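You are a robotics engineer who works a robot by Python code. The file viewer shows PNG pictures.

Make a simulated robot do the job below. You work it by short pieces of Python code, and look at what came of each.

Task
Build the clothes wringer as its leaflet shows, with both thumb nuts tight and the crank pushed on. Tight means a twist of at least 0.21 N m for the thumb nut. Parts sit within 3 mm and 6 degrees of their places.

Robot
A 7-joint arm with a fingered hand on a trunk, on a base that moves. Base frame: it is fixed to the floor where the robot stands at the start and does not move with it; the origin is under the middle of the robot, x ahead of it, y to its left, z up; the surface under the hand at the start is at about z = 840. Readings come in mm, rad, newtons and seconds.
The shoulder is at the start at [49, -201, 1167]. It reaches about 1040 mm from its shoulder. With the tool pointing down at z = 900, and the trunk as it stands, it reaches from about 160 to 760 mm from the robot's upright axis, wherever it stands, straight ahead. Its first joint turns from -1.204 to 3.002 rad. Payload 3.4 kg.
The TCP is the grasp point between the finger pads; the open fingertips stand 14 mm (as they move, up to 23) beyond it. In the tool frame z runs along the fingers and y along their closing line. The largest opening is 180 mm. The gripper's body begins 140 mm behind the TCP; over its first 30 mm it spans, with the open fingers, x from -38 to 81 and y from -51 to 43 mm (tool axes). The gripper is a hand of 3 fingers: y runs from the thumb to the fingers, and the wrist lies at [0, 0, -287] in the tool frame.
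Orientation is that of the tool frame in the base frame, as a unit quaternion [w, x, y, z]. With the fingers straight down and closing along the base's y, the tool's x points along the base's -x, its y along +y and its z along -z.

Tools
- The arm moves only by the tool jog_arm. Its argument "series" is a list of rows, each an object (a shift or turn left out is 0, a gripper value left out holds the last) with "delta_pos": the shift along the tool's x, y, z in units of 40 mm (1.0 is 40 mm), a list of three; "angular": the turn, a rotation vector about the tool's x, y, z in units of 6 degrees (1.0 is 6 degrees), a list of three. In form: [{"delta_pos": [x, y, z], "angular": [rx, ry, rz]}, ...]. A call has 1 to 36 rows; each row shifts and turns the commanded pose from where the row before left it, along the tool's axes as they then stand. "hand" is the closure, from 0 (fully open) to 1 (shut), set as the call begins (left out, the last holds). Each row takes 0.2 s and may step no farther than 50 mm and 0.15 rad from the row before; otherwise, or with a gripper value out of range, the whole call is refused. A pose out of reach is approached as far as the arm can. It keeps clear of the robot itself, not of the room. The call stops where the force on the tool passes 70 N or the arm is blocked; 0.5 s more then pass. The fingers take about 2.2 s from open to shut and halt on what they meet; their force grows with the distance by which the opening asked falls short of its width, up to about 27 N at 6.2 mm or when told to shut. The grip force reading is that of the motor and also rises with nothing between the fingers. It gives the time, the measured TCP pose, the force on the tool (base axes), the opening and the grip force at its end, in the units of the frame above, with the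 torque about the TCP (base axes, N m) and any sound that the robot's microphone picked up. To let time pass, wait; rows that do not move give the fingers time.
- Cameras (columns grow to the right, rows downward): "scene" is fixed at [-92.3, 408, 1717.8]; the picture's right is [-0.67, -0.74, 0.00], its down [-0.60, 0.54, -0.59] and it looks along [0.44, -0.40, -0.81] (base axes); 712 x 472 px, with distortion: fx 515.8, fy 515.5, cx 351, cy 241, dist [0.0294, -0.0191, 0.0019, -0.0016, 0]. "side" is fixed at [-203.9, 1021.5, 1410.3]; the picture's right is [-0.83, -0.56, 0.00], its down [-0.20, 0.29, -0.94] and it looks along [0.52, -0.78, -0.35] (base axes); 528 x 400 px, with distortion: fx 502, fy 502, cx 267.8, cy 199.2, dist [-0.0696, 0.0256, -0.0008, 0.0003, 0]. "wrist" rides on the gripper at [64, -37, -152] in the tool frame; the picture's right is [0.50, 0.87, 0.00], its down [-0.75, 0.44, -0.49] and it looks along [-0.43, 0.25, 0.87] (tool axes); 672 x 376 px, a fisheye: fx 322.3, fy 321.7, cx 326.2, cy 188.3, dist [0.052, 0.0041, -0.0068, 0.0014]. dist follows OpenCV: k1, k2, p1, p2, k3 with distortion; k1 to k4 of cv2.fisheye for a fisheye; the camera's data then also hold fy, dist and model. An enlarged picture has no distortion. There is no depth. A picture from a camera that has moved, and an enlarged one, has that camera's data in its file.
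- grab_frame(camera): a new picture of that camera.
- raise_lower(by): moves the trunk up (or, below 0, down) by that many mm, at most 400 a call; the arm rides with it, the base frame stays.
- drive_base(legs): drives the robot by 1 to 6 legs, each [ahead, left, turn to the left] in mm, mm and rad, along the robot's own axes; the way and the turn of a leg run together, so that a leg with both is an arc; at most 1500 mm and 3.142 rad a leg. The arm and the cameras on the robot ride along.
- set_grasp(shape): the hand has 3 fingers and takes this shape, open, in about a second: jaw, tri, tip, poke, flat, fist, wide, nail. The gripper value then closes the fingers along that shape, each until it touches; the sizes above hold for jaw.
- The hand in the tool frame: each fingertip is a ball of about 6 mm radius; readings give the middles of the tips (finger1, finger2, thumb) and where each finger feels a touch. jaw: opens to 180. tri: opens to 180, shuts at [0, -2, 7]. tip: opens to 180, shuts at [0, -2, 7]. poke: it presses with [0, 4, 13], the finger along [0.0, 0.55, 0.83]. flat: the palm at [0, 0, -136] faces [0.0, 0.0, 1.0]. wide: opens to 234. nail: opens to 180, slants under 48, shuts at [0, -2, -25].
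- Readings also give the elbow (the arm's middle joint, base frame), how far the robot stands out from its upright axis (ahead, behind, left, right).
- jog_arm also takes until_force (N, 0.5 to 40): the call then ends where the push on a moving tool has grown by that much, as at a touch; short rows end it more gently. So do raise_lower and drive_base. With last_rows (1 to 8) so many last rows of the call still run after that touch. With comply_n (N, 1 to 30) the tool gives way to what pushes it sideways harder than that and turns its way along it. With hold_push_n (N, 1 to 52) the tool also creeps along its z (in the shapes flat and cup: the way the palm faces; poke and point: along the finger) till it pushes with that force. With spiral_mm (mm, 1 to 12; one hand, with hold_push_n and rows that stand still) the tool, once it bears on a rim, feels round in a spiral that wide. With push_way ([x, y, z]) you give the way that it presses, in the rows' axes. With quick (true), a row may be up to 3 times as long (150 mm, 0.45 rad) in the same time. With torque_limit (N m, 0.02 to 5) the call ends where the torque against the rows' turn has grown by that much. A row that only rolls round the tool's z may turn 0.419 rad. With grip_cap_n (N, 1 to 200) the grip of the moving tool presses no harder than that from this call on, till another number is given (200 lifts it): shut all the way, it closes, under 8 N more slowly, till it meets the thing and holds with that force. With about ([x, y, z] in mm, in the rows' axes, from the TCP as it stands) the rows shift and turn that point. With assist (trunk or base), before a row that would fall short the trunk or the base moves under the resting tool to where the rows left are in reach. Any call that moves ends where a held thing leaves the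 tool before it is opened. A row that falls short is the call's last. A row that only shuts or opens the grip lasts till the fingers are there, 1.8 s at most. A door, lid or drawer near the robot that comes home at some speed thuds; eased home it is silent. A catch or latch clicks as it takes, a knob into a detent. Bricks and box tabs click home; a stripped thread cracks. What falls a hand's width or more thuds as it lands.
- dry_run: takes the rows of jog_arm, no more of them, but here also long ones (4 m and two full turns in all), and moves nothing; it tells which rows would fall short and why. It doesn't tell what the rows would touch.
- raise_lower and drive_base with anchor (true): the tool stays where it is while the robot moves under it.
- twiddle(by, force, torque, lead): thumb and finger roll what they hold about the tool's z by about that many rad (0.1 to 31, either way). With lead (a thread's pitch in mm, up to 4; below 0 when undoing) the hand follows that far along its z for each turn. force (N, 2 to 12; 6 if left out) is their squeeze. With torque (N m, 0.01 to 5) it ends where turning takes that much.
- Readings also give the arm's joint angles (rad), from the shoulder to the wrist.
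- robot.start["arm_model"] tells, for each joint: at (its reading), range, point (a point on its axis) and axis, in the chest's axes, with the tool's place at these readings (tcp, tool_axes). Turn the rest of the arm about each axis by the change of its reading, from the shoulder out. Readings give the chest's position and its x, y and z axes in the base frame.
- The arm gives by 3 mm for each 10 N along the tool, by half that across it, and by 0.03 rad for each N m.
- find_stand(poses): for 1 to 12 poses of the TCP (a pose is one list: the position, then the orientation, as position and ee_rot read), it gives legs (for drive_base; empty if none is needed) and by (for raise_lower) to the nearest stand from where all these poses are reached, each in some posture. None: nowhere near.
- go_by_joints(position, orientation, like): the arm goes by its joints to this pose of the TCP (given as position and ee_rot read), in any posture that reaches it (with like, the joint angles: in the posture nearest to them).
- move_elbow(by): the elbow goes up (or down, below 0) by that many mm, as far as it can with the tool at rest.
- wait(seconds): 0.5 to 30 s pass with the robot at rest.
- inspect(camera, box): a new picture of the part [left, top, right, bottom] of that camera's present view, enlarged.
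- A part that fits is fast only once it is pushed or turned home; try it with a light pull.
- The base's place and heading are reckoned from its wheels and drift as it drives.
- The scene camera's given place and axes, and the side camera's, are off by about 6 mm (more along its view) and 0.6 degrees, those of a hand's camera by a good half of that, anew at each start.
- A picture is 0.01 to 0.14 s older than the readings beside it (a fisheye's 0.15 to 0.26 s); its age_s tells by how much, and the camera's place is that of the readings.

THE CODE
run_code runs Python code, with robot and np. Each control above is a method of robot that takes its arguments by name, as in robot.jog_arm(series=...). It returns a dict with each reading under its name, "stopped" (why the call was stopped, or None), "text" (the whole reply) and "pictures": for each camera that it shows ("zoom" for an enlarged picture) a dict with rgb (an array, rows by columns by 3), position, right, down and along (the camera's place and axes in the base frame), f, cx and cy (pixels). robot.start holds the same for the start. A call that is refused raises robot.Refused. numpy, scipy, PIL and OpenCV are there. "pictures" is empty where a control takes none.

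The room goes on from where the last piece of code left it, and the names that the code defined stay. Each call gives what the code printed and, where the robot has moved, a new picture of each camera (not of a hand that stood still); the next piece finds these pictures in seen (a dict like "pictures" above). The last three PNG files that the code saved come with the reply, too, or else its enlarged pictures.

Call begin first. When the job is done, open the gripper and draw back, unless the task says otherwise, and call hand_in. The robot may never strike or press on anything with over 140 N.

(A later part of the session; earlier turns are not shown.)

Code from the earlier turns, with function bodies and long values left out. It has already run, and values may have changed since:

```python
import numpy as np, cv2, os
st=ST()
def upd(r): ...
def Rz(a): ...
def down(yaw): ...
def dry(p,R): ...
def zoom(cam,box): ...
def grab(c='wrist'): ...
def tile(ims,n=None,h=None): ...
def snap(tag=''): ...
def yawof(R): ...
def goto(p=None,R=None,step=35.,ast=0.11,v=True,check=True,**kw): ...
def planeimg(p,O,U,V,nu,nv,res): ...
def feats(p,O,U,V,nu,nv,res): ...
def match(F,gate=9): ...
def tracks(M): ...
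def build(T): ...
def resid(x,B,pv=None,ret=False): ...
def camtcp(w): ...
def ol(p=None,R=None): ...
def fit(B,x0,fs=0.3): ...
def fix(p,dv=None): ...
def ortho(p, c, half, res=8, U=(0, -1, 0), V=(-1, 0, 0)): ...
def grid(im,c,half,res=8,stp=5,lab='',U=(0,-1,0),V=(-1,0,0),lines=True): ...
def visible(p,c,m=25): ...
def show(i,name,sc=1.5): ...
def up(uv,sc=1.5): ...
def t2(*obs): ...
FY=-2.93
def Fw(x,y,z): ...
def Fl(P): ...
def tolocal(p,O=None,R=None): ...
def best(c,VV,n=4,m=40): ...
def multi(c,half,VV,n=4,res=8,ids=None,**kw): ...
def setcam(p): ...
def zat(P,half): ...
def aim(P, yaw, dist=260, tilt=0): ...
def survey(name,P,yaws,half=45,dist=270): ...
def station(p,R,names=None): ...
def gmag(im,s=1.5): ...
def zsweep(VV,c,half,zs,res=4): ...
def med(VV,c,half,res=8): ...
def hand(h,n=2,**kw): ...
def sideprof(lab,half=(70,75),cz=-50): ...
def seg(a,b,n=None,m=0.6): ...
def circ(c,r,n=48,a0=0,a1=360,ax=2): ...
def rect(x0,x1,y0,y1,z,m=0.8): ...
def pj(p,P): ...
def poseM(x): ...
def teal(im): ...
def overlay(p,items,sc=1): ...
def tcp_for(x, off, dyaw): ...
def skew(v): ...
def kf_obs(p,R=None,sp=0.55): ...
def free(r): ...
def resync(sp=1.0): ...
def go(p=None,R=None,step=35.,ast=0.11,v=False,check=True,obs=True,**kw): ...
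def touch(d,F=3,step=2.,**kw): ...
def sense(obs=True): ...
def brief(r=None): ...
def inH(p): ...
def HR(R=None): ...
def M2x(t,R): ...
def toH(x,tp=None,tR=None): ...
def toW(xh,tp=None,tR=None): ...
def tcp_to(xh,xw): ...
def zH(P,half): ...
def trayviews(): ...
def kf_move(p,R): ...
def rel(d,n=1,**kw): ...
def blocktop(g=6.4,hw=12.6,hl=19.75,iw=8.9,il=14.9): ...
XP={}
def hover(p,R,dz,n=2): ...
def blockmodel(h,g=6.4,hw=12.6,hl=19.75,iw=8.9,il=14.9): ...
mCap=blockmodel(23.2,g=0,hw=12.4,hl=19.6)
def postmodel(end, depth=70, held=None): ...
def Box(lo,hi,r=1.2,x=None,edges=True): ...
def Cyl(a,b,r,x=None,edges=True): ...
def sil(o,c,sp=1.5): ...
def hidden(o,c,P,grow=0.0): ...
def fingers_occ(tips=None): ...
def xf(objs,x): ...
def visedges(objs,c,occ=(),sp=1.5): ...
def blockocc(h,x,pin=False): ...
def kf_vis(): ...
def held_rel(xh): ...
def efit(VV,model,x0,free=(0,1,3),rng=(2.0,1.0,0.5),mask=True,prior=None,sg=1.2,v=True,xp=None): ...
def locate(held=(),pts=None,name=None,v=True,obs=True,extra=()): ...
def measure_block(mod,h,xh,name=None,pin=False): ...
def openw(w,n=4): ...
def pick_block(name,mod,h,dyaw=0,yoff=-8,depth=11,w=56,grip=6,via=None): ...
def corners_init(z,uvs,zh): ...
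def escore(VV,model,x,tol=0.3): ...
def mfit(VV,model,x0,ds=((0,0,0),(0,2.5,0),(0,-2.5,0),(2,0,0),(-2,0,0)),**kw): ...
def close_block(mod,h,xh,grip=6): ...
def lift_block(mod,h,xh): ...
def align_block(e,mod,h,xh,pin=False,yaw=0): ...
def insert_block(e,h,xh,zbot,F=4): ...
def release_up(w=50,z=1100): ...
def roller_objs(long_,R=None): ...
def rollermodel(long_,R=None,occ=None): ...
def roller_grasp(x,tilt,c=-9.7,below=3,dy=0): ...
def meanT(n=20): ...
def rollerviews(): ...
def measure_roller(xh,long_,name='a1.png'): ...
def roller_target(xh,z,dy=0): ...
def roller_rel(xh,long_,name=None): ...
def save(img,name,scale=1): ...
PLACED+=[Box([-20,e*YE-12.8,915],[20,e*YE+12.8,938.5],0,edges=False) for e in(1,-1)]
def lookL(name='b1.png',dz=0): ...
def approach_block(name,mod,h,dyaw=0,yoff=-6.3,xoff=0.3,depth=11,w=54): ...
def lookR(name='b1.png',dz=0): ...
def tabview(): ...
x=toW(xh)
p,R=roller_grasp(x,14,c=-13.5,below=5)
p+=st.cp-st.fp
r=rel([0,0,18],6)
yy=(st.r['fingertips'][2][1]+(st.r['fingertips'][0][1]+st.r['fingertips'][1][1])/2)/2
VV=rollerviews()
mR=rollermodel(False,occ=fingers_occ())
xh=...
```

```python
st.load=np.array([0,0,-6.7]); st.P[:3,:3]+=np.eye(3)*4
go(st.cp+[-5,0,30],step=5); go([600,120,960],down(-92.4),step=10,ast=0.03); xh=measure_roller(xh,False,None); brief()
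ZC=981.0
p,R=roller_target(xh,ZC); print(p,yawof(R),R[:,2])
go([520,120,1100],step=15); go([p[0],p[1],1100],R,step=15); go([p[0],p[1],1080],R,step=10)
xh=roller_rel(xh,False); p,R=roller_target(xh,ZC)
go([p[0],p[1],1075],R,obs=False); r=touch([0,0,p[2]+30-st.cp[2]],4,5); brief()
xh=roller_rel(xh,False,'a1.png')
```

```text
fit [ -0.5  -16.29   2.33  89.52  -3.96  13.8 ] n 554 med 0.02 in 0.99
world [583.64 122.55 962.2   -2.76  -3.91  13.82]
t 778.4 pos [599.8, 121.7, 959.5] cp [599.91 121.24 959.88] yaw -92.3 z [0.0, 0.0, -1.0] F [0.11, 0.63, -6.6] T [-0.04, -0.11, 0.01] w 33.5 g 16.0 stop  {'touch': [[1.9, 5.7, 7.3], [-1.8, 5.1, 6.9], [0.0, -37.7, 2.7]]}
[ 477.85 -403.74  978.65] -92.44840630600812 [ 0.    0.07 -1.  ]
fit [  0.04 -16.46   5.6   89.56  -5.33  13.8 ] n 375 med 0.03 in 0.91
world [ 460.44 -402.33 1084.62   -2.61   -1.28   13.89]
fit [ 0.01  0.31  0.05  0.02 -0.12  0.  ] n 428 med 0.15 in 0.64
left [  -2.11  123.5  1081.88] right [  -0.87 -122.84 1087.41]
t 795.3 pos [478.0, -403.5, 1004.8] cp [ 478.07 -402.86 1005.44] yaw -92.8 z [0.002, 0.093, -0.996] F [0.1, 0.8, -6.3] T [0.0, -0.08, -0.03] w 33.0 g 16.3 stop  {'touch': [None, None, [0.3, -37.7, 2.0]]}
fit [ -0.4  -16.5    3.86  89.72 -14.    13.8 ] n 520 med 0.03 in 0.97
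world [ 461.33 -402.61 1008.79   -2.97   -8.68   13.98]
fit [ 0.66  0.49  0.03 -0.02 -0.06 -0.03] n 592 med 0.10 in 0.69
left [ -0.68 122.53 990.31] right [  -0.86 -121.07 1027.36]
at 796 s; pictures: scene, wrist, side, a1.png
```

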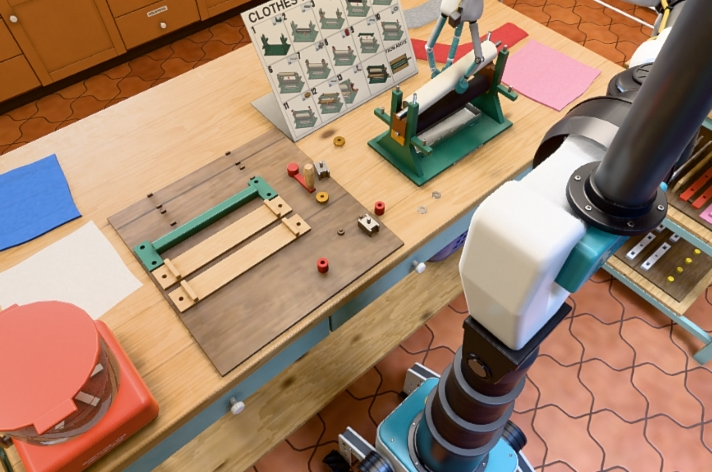

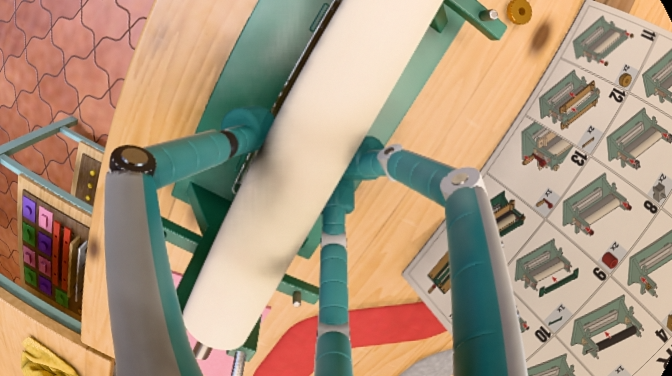

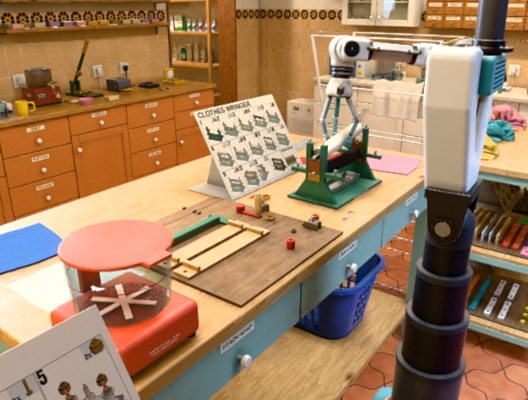

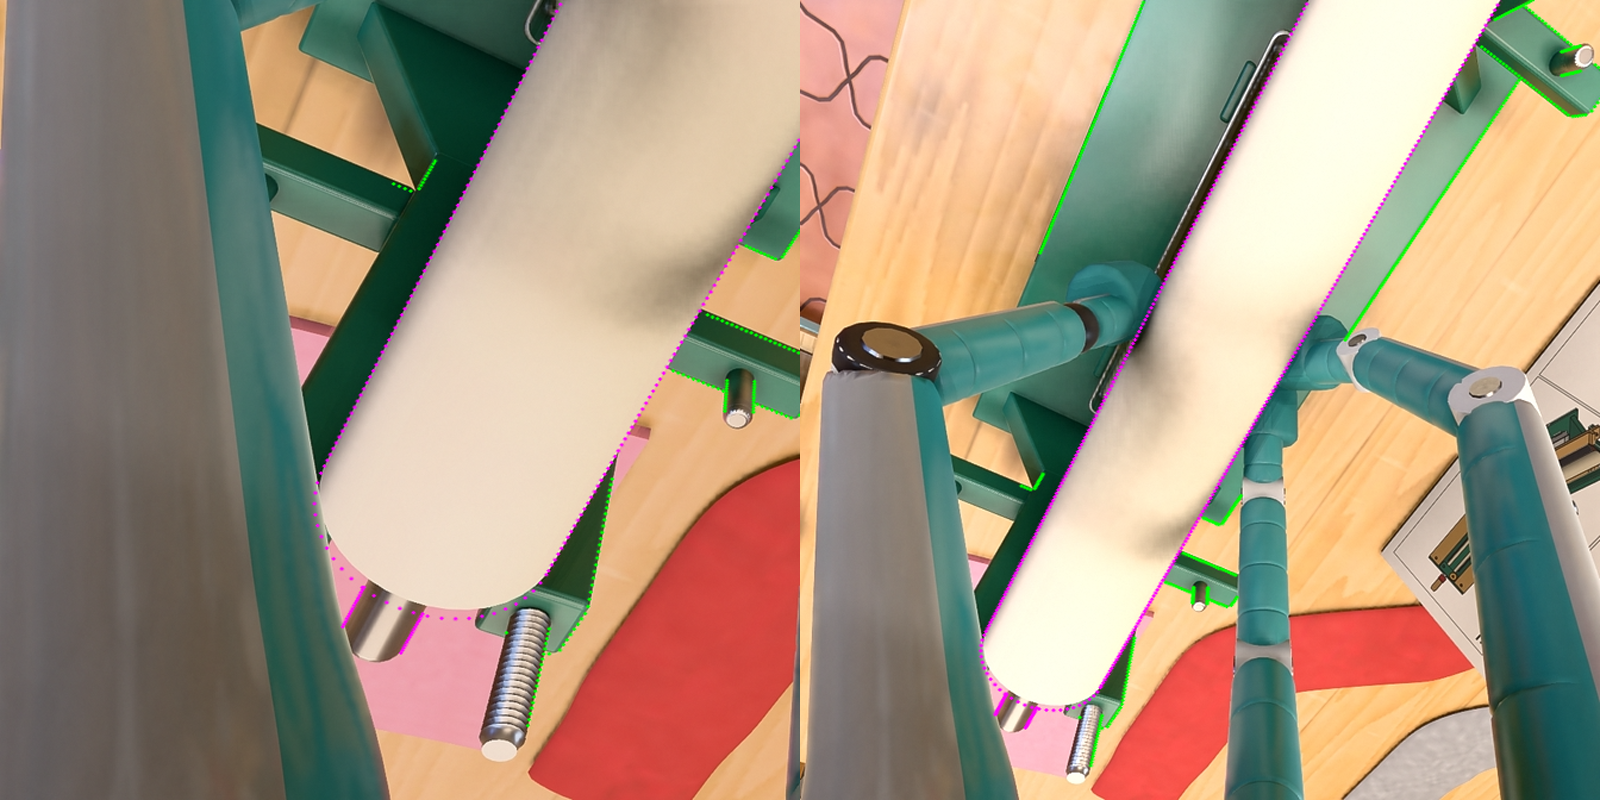

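```python
save(tile([zoom('scene',[372,80,432,140])['rgb'],zoom('side',[288,130,343,185])['rgb'],zoom('scene',[455,25,515,85])['rgb'],zoom('side',[333,115,388,170])['rgb']],2,600),'b1.png')
sense(obs=False); VV=rollerviews(); mR=rollermodel(False,occ=fingers_occ()[4:8]+fingers_occ()[0:2]+fingers_occ()[8:10])
xh=mfit(VV,mR,xh,ds=((0,0,0),(0,2.5,0),(0,5,0)),free=(0,1,2,3,4),rng=(3,2,1,0.4),prior=[5,3,2,2,2])
xh=roller_rel(xh,False,'a1.png'); brief()
```

```text
mfit [ -2.51 -16.47   3.27  89.69 -14.09  13.8 ] score 4.9 in 0.99
fit [ -2.53 -16.47   3.27  89.69 -14.08  13.8 ] n 523 med 0.02 in 0.99
world [ 461.51 -400.45 1008.45   -3.     -8.76   13.98]
fit [ 0.65  0.47 -0.06 -0.01 -0.09 -0.02] n 592 med 0.10 in 0.68
left [ -0.5  124.66 989.8 ] right [  -0.85 -118.88 1027.23]
t 796.8 pos [478.0, -403.4, 1005.1] cp [ 477.41 -402.78 1004.87] yaw -92.8 z [0.002, 0.093, -0.996] F [0.18, 0.21, -6.65] T [-0.03, -0.12, 0.0] w 33.0 g 16.1 stop  {'touch': [None, None, [-0.5, -37.8, 2.3]]}
at 797 s; pictures: scene, wrist, side, b1.png, a1.png
```

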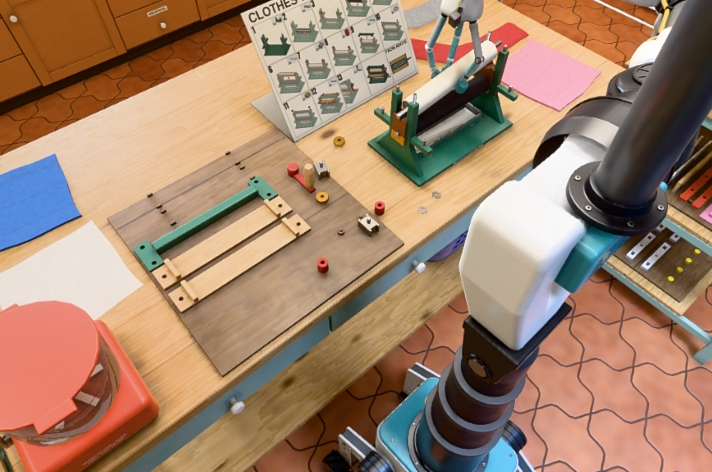

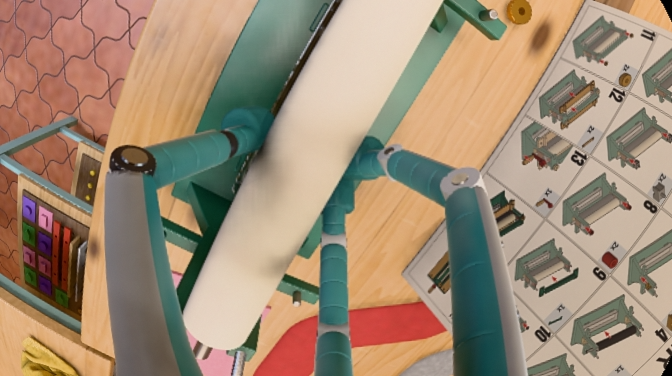

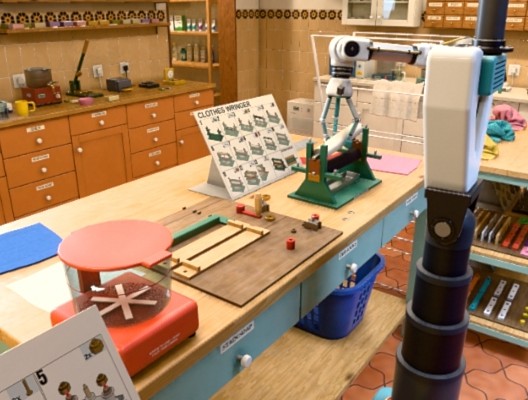

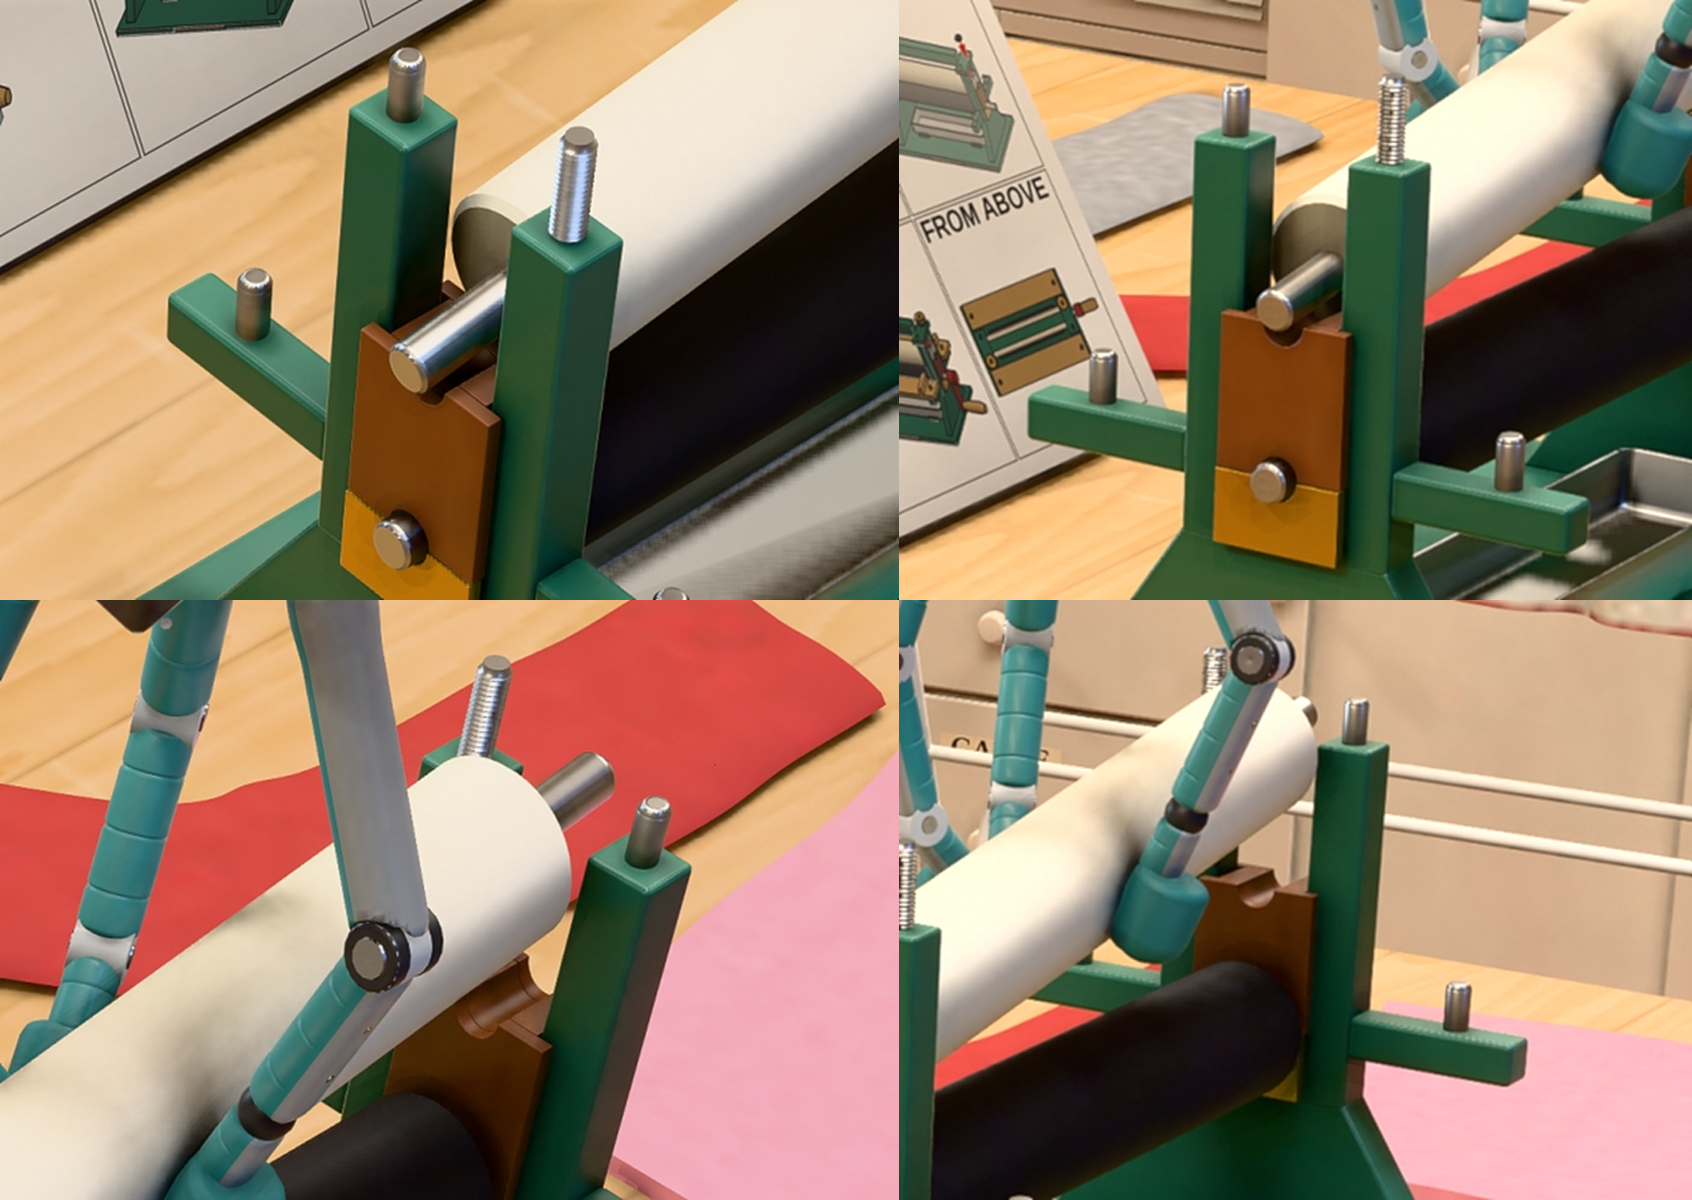

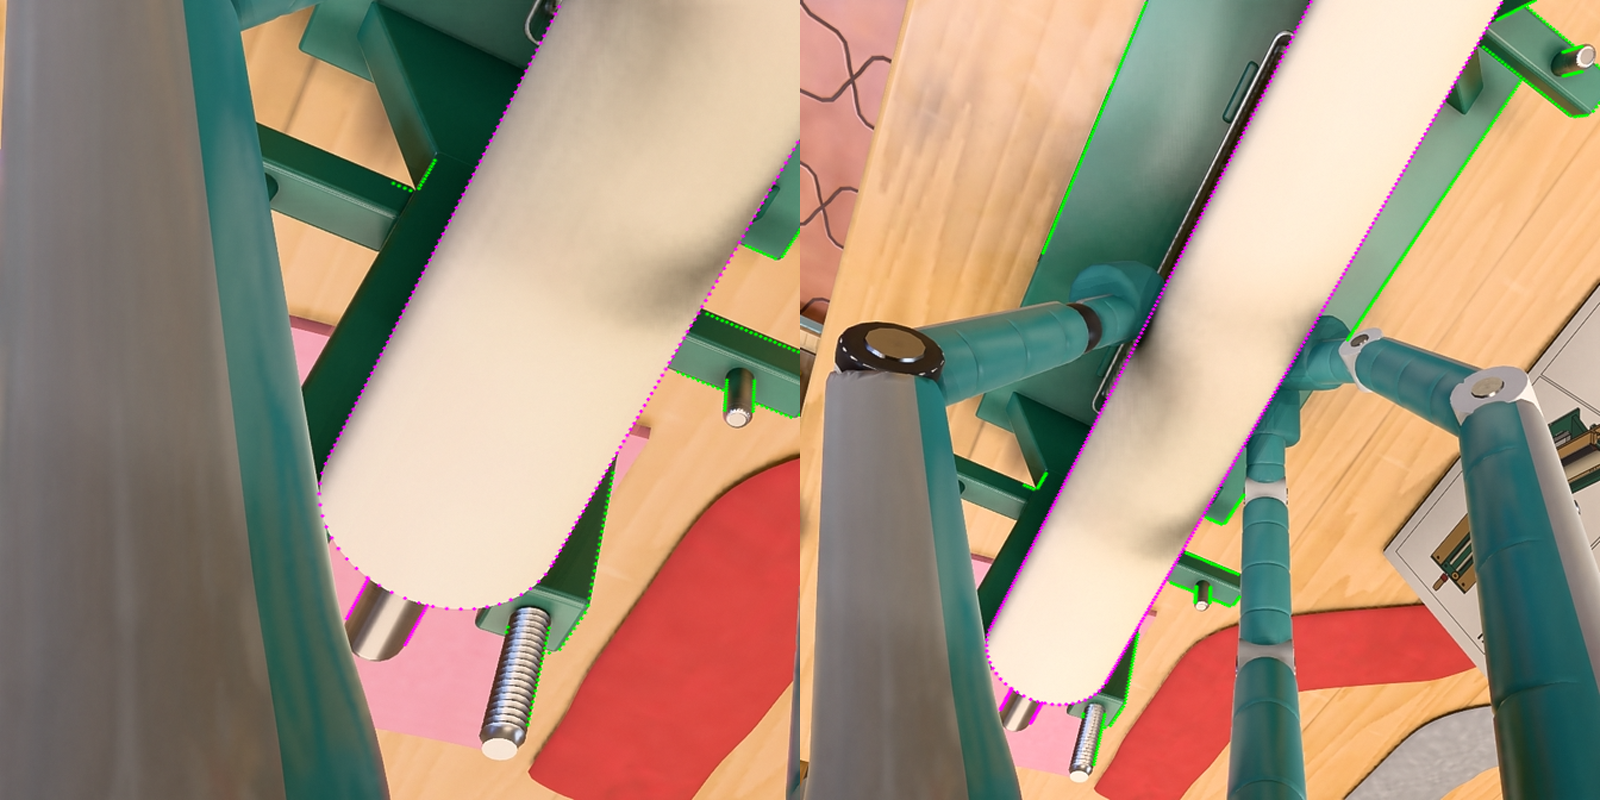

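```python
rel(Rz(FY)@[0.4,-1.3,0]); r=touch([0,0,-14],4,1.5); brief()
def rr2(xh,long_=False,name=None):
    sense(obs=False); VV=rollerviews(); mR=rollermodel(long_,occ=fingers_occ()[4:8]+fingers_occ()[0:2]+fingers_occ()[8:10])
    L=[]
    for dt in (0,2.5,5,7.5):
        x0=xh.copy(); x0[4]+=dt; x0[0]+=dt*0.17
        x=efit(VV,mR,x0,free=(0,1,2,3,4),rng=(3,2,1,0.4),prior=[5,3,2,2,3],v=False); L.append((escore(VV,mR,x),x))
    return roller_rel(max(L,key=lambda a:a[0])[1],long_,name)
xh=rr2(xh,False,'a1.png')
```

```text
t 799.6 pos [477.9, -405.1, 991.0] cp [ 477.74 -404.09  990.87] yaw -92.8 z [0.002, 0.096, -0.995] F [0.7, 0.0, -6.4] T [-0.03, -0.1, 0.0] w 33.0 g 16.3 stop  {'touch': [None, None, [-0.2, -37.5, 2.6]]}
fit [ -2.08 -16.49   3.54  89.49 -11.04  13.8 ] n 522 med 0.02 in 0.99
world [ 461.44 -401.76  995.27   -3.22   -5.56   13.95]
fit [ 0.31  0.01  0.01 -0.05  0.   -0.01] n 595 med 0.11 in 0.69
left [  0.31 123.85 983.28] right [  -0.74 -121.39 1007.09]
at 801 s; pictures: scene, wrist, side, a1.png
```

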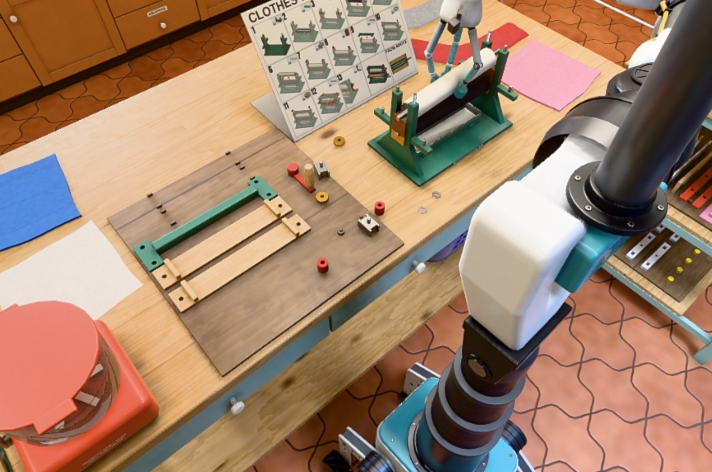

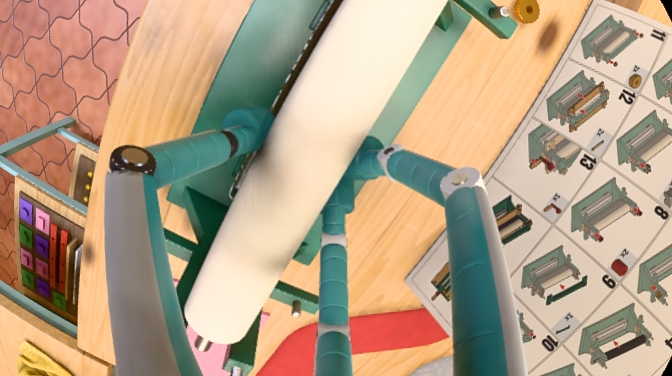

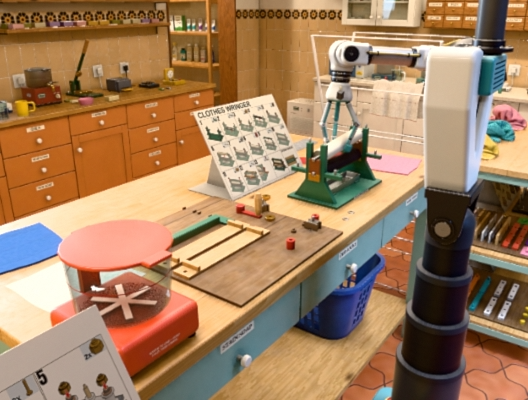

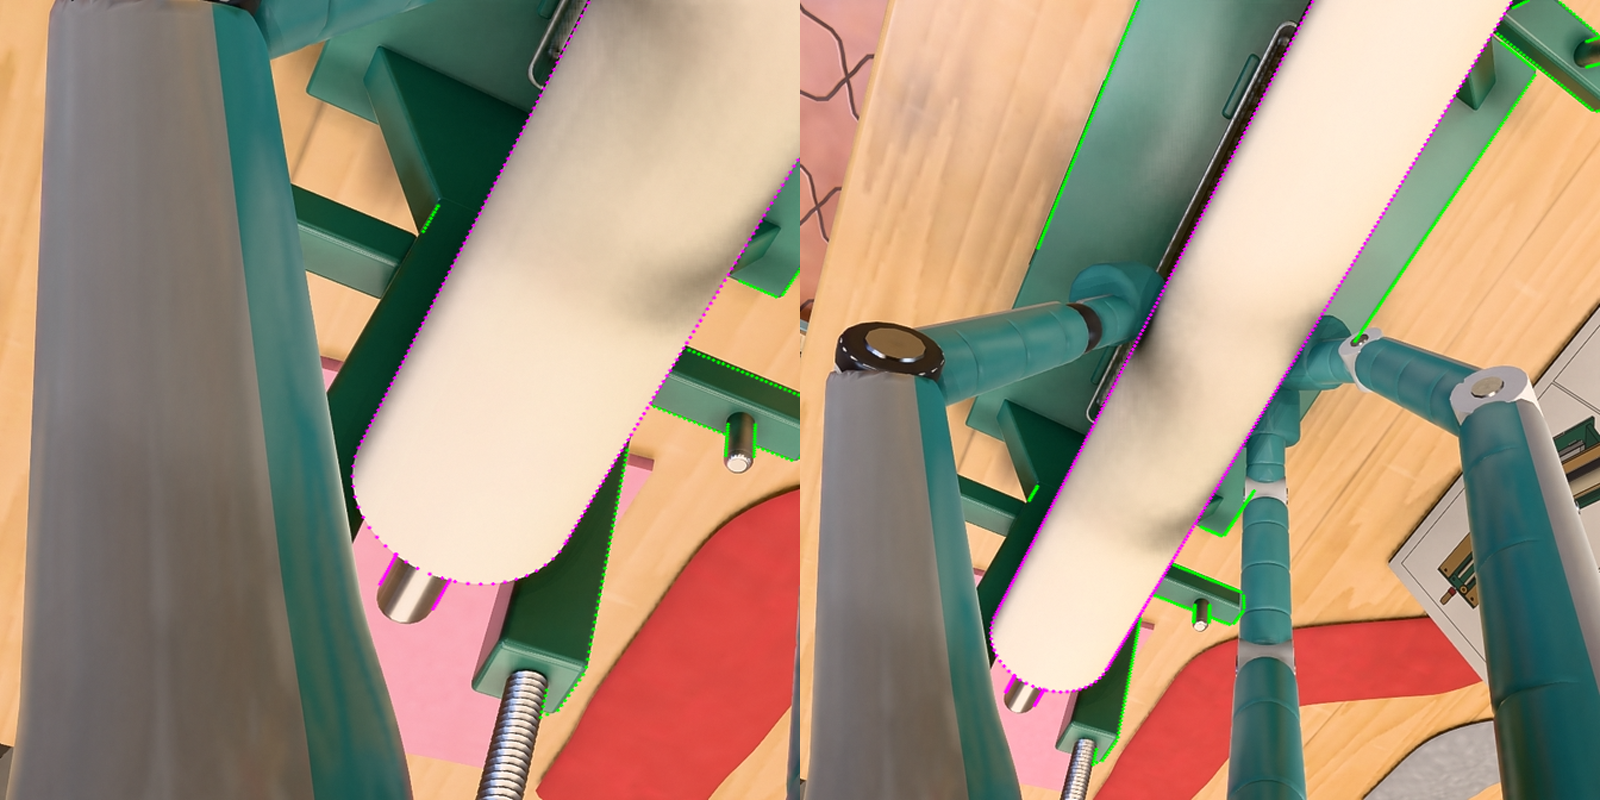

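```python
r=touch([0,0,-8],4,1.0); brief(); xh=rr2(xh,False)
r=touch([0,0,-10],4,1.0); brief(); xh=rr2(xh,False)
save(tile([zoom('scene',[372,80,432,140])['rgb'],zoom('side',[288,130,343,185])['rgb'],zoom('scene',[455,35,515,95])['rgb'],zoom('side',[333,120,388,175])['rgb']],2,500),'b1.png')
```

```text
t 802.5 pos [478.9, -404.3, 984.1] cp [ 477.82 -403.95  983.32] yaw -92.8 z [0.002, 0.096, -0.995] F [0.2, 1.0, -7.4] T [0.01, -0.1, -0.02] w 33.0 g 16.1 stop  {'touch': [None, None, [-0.1, -38.6, 1.8]]}
fit [ -1.57 -16.53   3.65  89.39  -8.06  13.8 ] n 527 med 0.02 in 0.99
world [ 462.17 -402.62  987.43   -3.31   -2.58   13.97]
fit [ 0.81  0.59  0.07 -0.04 -0.   -0.01] n 561 med 0.10 in 0.69
left [  0.71 123.98 981.73] right [  -0.73 -122.17  992.79]
t 806.2 pos [478.2, -404.5, 976.7] cp [ 478.06 -403.8   976.7 ] yaw -92.8 z [0.002, 0.096, -0.995] F [0.0, -0.7, -6.0] T [0.03, -0.08, 0.01] w 33.0 g 15.5 stop stopped in row 10: the force on the tool changed by as much  {'touch': [None, None, [-0.3, -38.1, 1.2]]}
fit [ -1.15 -16.46   3.96  89.23  -5.57  13.8 ] n 540 med 0.02 in 0.98
world [ 462.04 -402.42  981.03   -3.49   -0.05   13.97]
fit [ 0.47  0.85  0.11 -0.07  0.03 -0.01] n 553 med 0.06 in 0.79
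left [  0.64 123.95 980.96] right [  -1.46 -122.44  981.14]
at 807 s; pictures: scene, wrist, side, b1.png
```

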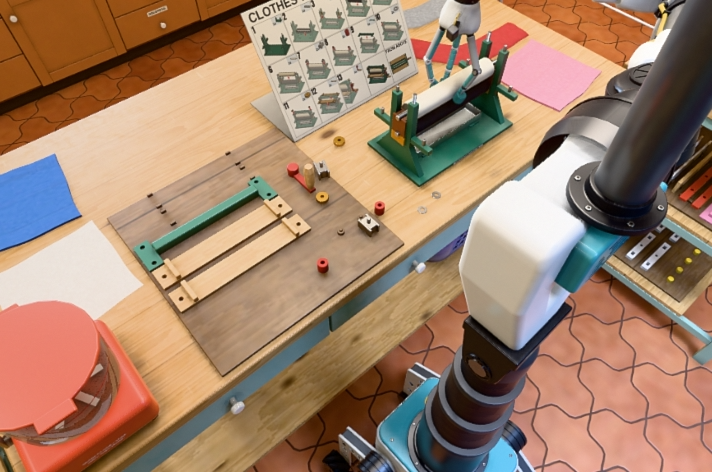

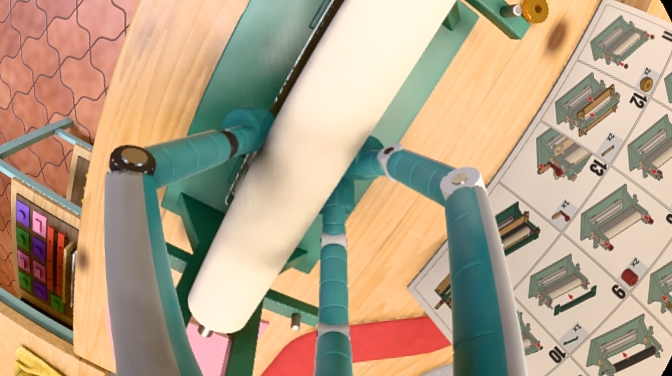

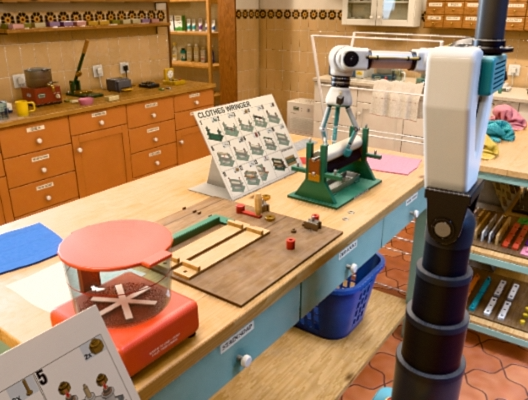

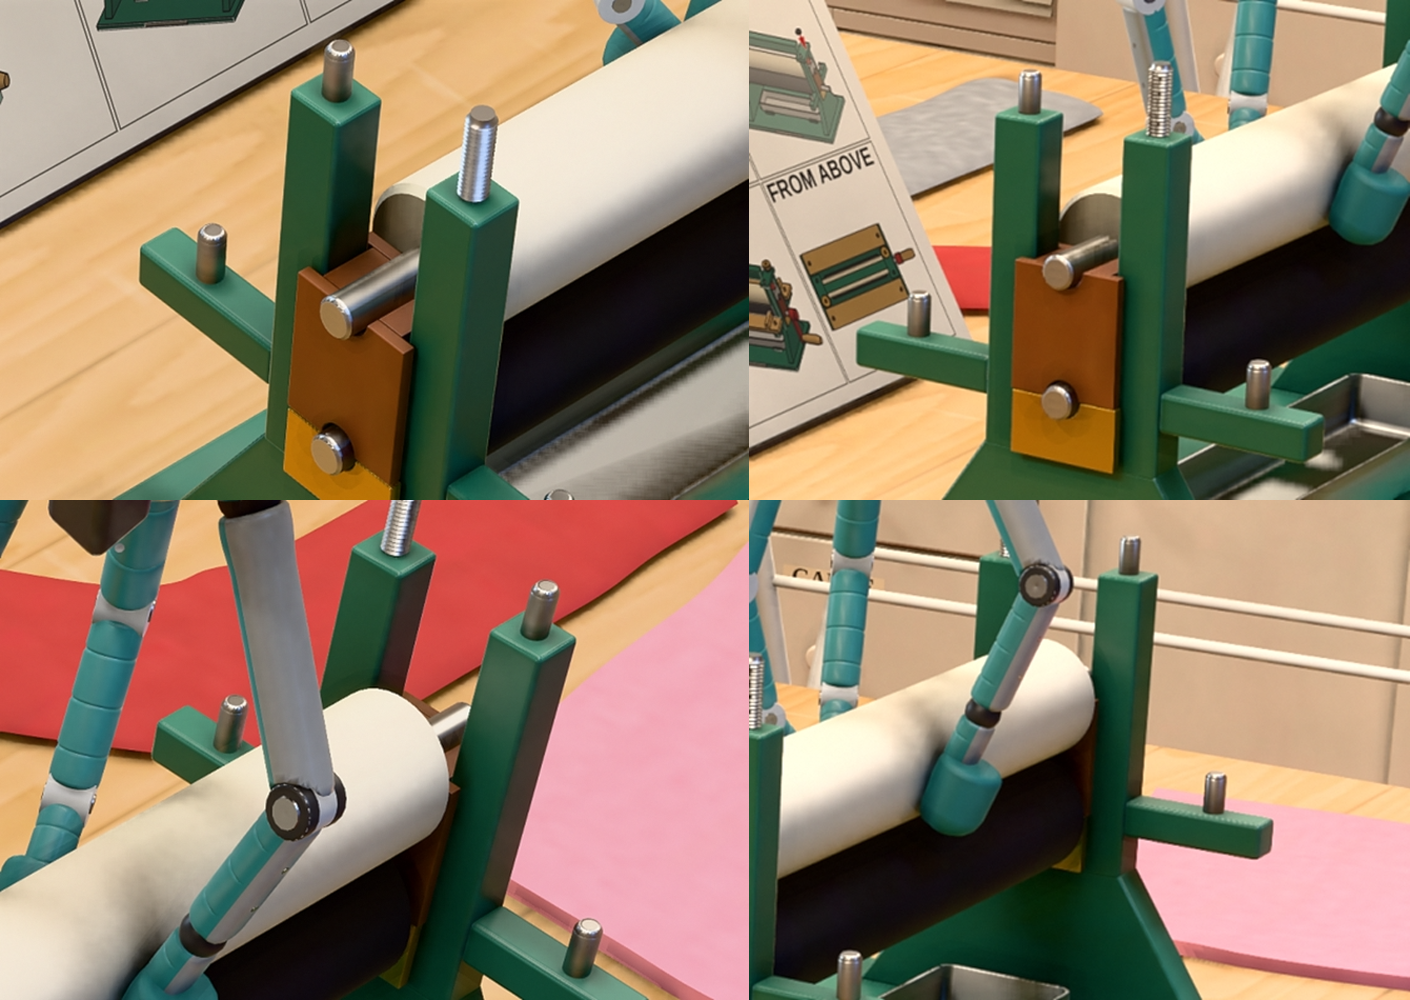

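```python
rel([0,0,-1.5],2); openw(96,6); st.load=np.zeros(3); brief()
r=touch([0,0,40],5,5); assert not r['stopped']; st.P[:3,:3]+=np.eye(3)*4; go([st.cp[0],st.cp[1],1100],down(-60))
PLACED+=xf([dict(o,e=False) for o in roller_objs(False)],[0,0.7,981,0,0,0])
go([440,-100,1090],down(-10))
XP['cap1'][2]=870.8
xh=approach_block('cap1',mCap,23.2,depth=7,yoff=-6.2); print(st.r['joint angles']); xh=close_block(mCap,23.2,xh,grip=5); print(st.r['fingertips'])
```

```text
t 810.5 pos [478.2, -405.1, 975.0] cp [ 477.66 -403.47  975.59] yaw -92.7 z [0.001, 0.095, -0.996] F [-0.11, 0.09, -0.23] T [-0.01, -0.01, -0.03] w 97.6 g 0.0 stop  {}
mfit [369.59 -72.67 870.8   -2.16   0.     0.  ] score 9.5 in 0.76
mfit [-0.55 -5.67 -0.45 -0.32  0.    0.  ] score 9.9 in 0.87
mfit [ 0.54 -5.74 -0.43 -0.41  0.    0.  ] score 9.6 in 0.86
mfit [-0.85 -6.43 -0.57 -0.31  0.    0.  ] score 9.9 in 0.85
mfit [ 0.39 -6.01 -0.67 -0.32  0.    0.  ] score 9.9 in 0.88
[1.253, 0.705, -1.676, 2.388, 1.162, -1.546, 0.164]
[[19.8, 11.9, 6.5], [-18.7, 10.8, 6.8], [0.9, -24.4, 6.5]] [[19.1, 5.5, 6.3], [-18.9, 6.1, 7.0], [0.3, -19.2, 7.3]]
t 833.6 pos [372.3, -65.4, 871.8] cp [368.38 -65.76 870.8 ] yaw -1.8 z [-0.002, -0.002, -1.0] F [-0.1, 0.26, 0.5] T [0.0, -0.04, 0.03] w 32.8 g 5.1 stop  {'touch': [[17.4, 5.8, 6.9], [-16.6, 6.9, 7.6], [0.2, -20.6, 7.3]]}
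mfit [ 0.53 -6.82 -0.67 -0.63  0.13  0.  ] score 8.4 in 0.70
[[17.4, 10.5, 7.4], [-17.3, 10.0, 7.7], [0.9, -24.4, 6.5]]
at 834 s; pictures: scene, wrist, side, a1.png
```

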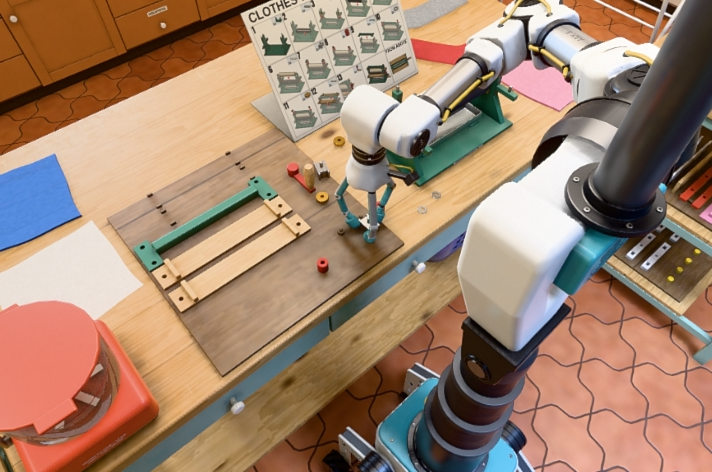

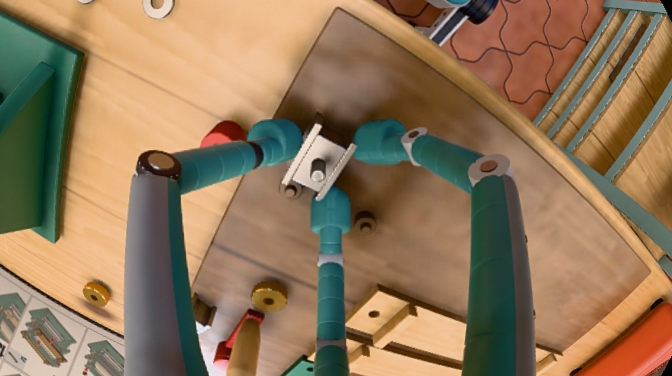

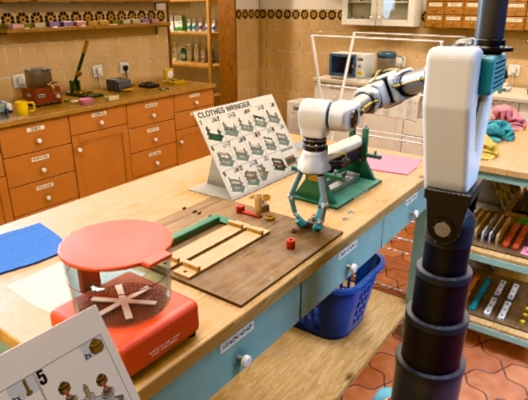

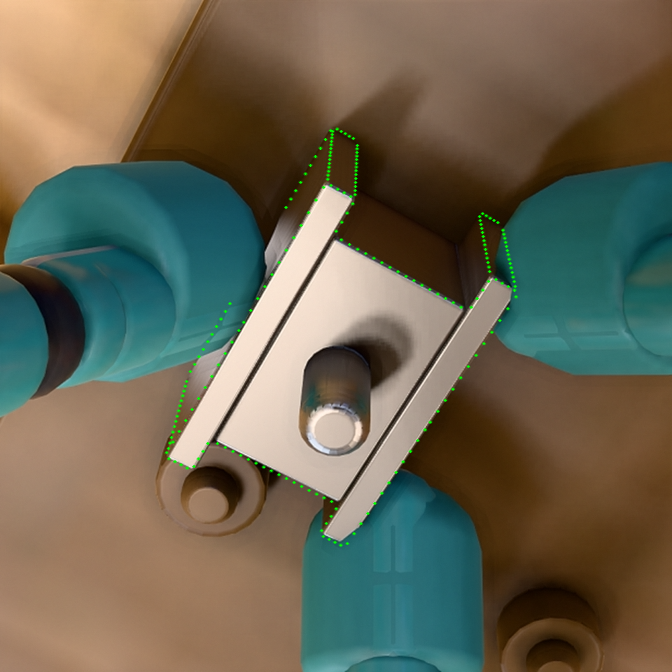

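```python
st.P[:3,:3]+=np.eye(3)*6; hand(1,3,grip_cap_n=6)
xh=lift_block(mCap,23.2,xh)
xh=align_block(1,mCap,23.2,xh,pin=True); brief()
```

```text
t 836.6 pos [370.8, -66.0, 929.0] cp [370.55 -66.3  929.36] yaw -1.8 z [-0.004, -0.002, -1.0] F [-0.12, 0.18, -1.13] T [0.05, 0.02, 0.0] w 33.5 g 5.6 stop  {'touch': [[17.6, 5.7, 5.5], [-17.4, 5.2, 7.1], [-0.6, -20.0, 7.2]]}
fit [ 0.58 -7.17 -0.71 -0.37 -0.15  0.33] n 169 med 0.12 in 0.73
fit [ 0.77 -6.79 -0.72 -0.42  0.36  0.63] n 163 med 0.11 in 0.77
fit [-0.55  0.71  0.2   0.07 -0.06 -0.05] n 617 med 0.10 in 0.82
rel [  -0.78  137.58 1077.34   -0.29    0.52    0.21] bottom [  -0.87  137.79 1054.14]
fit [ 0.57 -6.71 -0.74  0.22  0.57  0.61] n 158 med 0.11 in 0.82
fit [-0.52 -0.41  0.15  0.06 -0.05 -0.09] n 620 med 0.13 in 0.76
rel [   0.03  138.03 1057.77    0.42    0.46    0.01] bottom [   0.02  138.22 1034.57]
t 845.5 pos [468.1, -258.5, 1058.5] cp [ 468.38 -258.13 1058.52] yaw -2.6 z [0.012, -0.006, -1.0] F [0.05, 0.37, -1.43] T [0.02, -0.01, 0.02] w 31.8 g 6.6 stop  {'touch': [[12.6, 6.5, 4.9], [-12.3, 5.6, 5.8], [-0.4, -19.8, 6.8]]}
at 845 s; pictures: scene, wrist, side, a1.png
```

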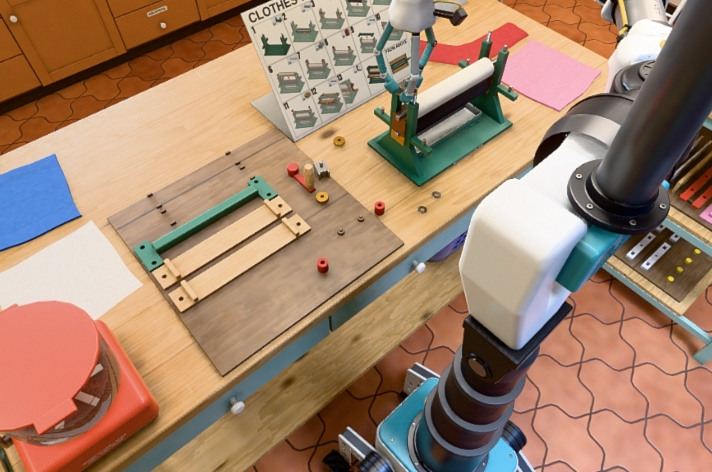

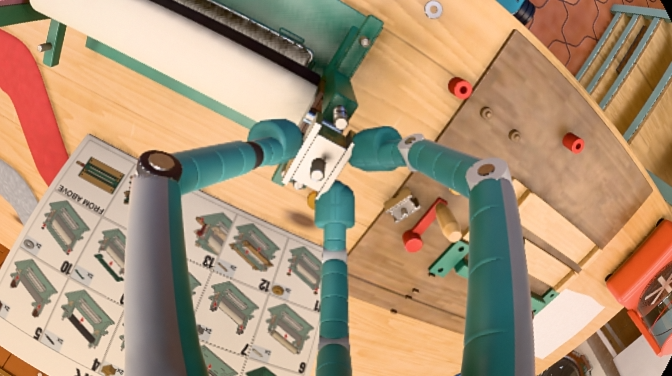

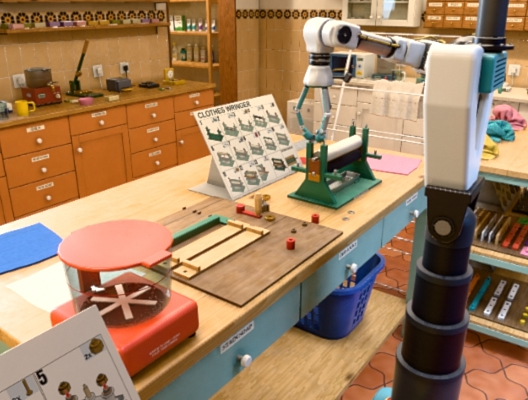

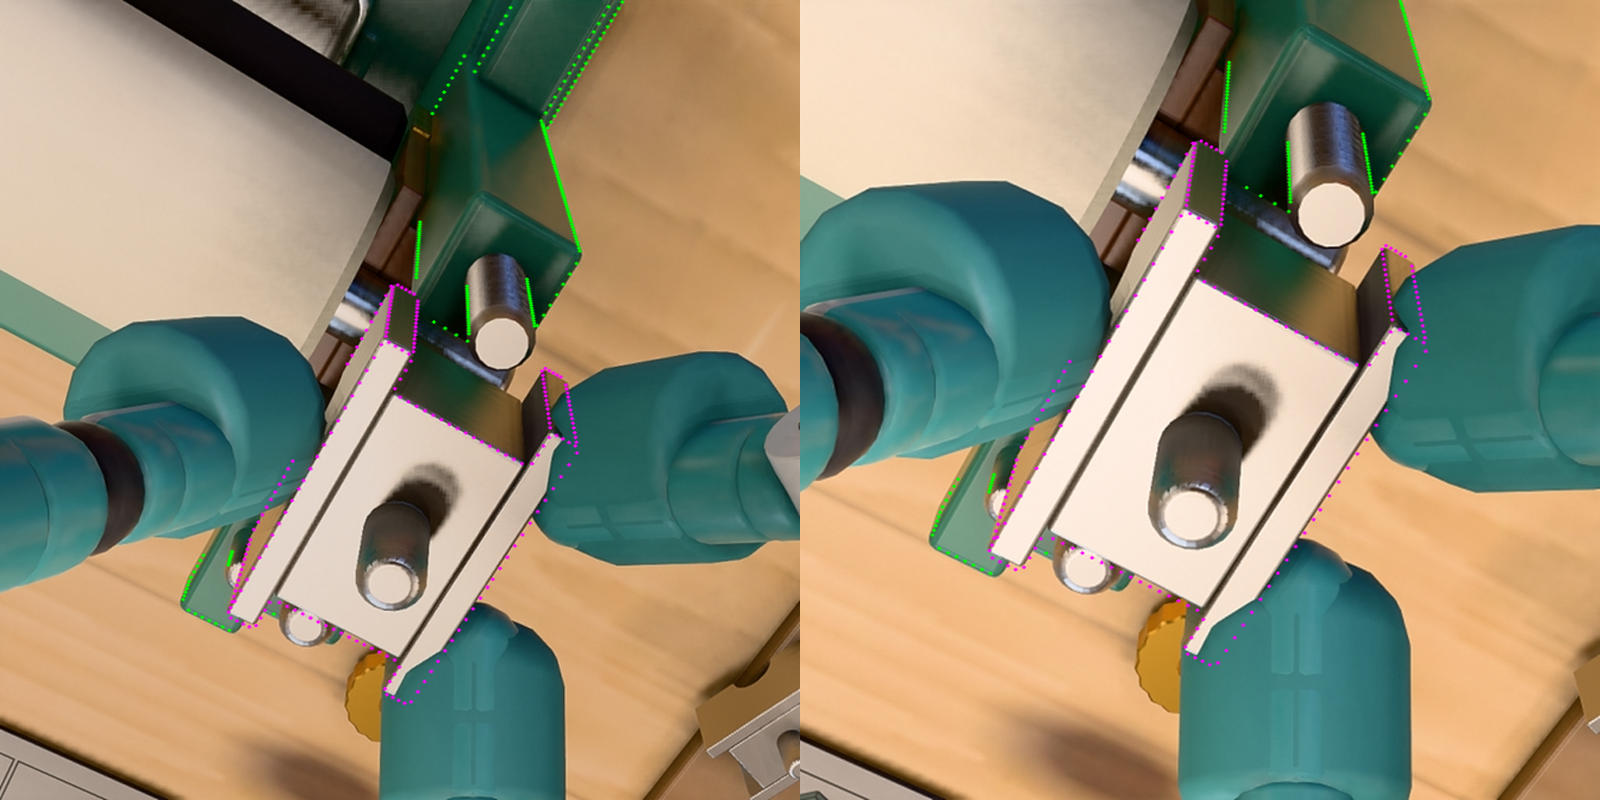

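```python
import inspect as _i
print(brief())
print(st.p, st.cp, xh)
```

```text
t 845.5 pos [468.1, -258.5, 1058.5] cp [ 468.38 -258.13 1058.52] yaw -2.6 z [0.012, -0.006, -1.0] F [0.05, 0.37, -1.43] T [0.02, -0.01, 0.02] w 31.8 g 6.6 stop  {'touch': [[12.6, 6.5, 4.9], [-12.3, 5.6, 5.8], [-0.4, -19.8, 6.8]]}
None
[ 468.1 -258.5 1058.5] [ 468.38 -258.13 1058.52] [ 0.57 -6.71 -0.74  0.22  0.57  0.61]
at 845 s; pictures: none, as the robot has not moved
```

```python
r=touch([0,0,-13],2.5,1); brief()
if not r['stopped']:
    r=touch([0,0,-32],2.5,2); brief()
lookL()
```

```text
t 848.5 pos [468.6, -257.2, 1044.9] cp [ 468.38 -258.13 1045.52] yaw -2.6 z [0.012, -0.006, -1.0] F [-0.1, -0.1, -1.5] T [-0.01, -0.01, 0.0] w 31.6 g 5.7 stop  {'touch': [[13.4, 6.6, 6.4], [-12.1, 6.7, 5.8], [-0.2, -20.4, 6.6]]}
t 852.3 pos [468.3, -258.9, 1016.7] cp [ 468.38 -258.13 1016.7 ] yaw -2.6 z [0.012, -0.006, -1.0] F [0.1, -0.9, -1.2] T [0.0, -0.04, -0.01] w 31.7 g 6.2 stop stopped in row 16: the force on the tool changed by as much  {'touch': [[12.0, 6.0, 6.3], [-12.0, 6.3, 5.2], [-0.4, -19.4, 7.4]]}
at 852 s; pictures: scene, wrist, side, b1.png
```

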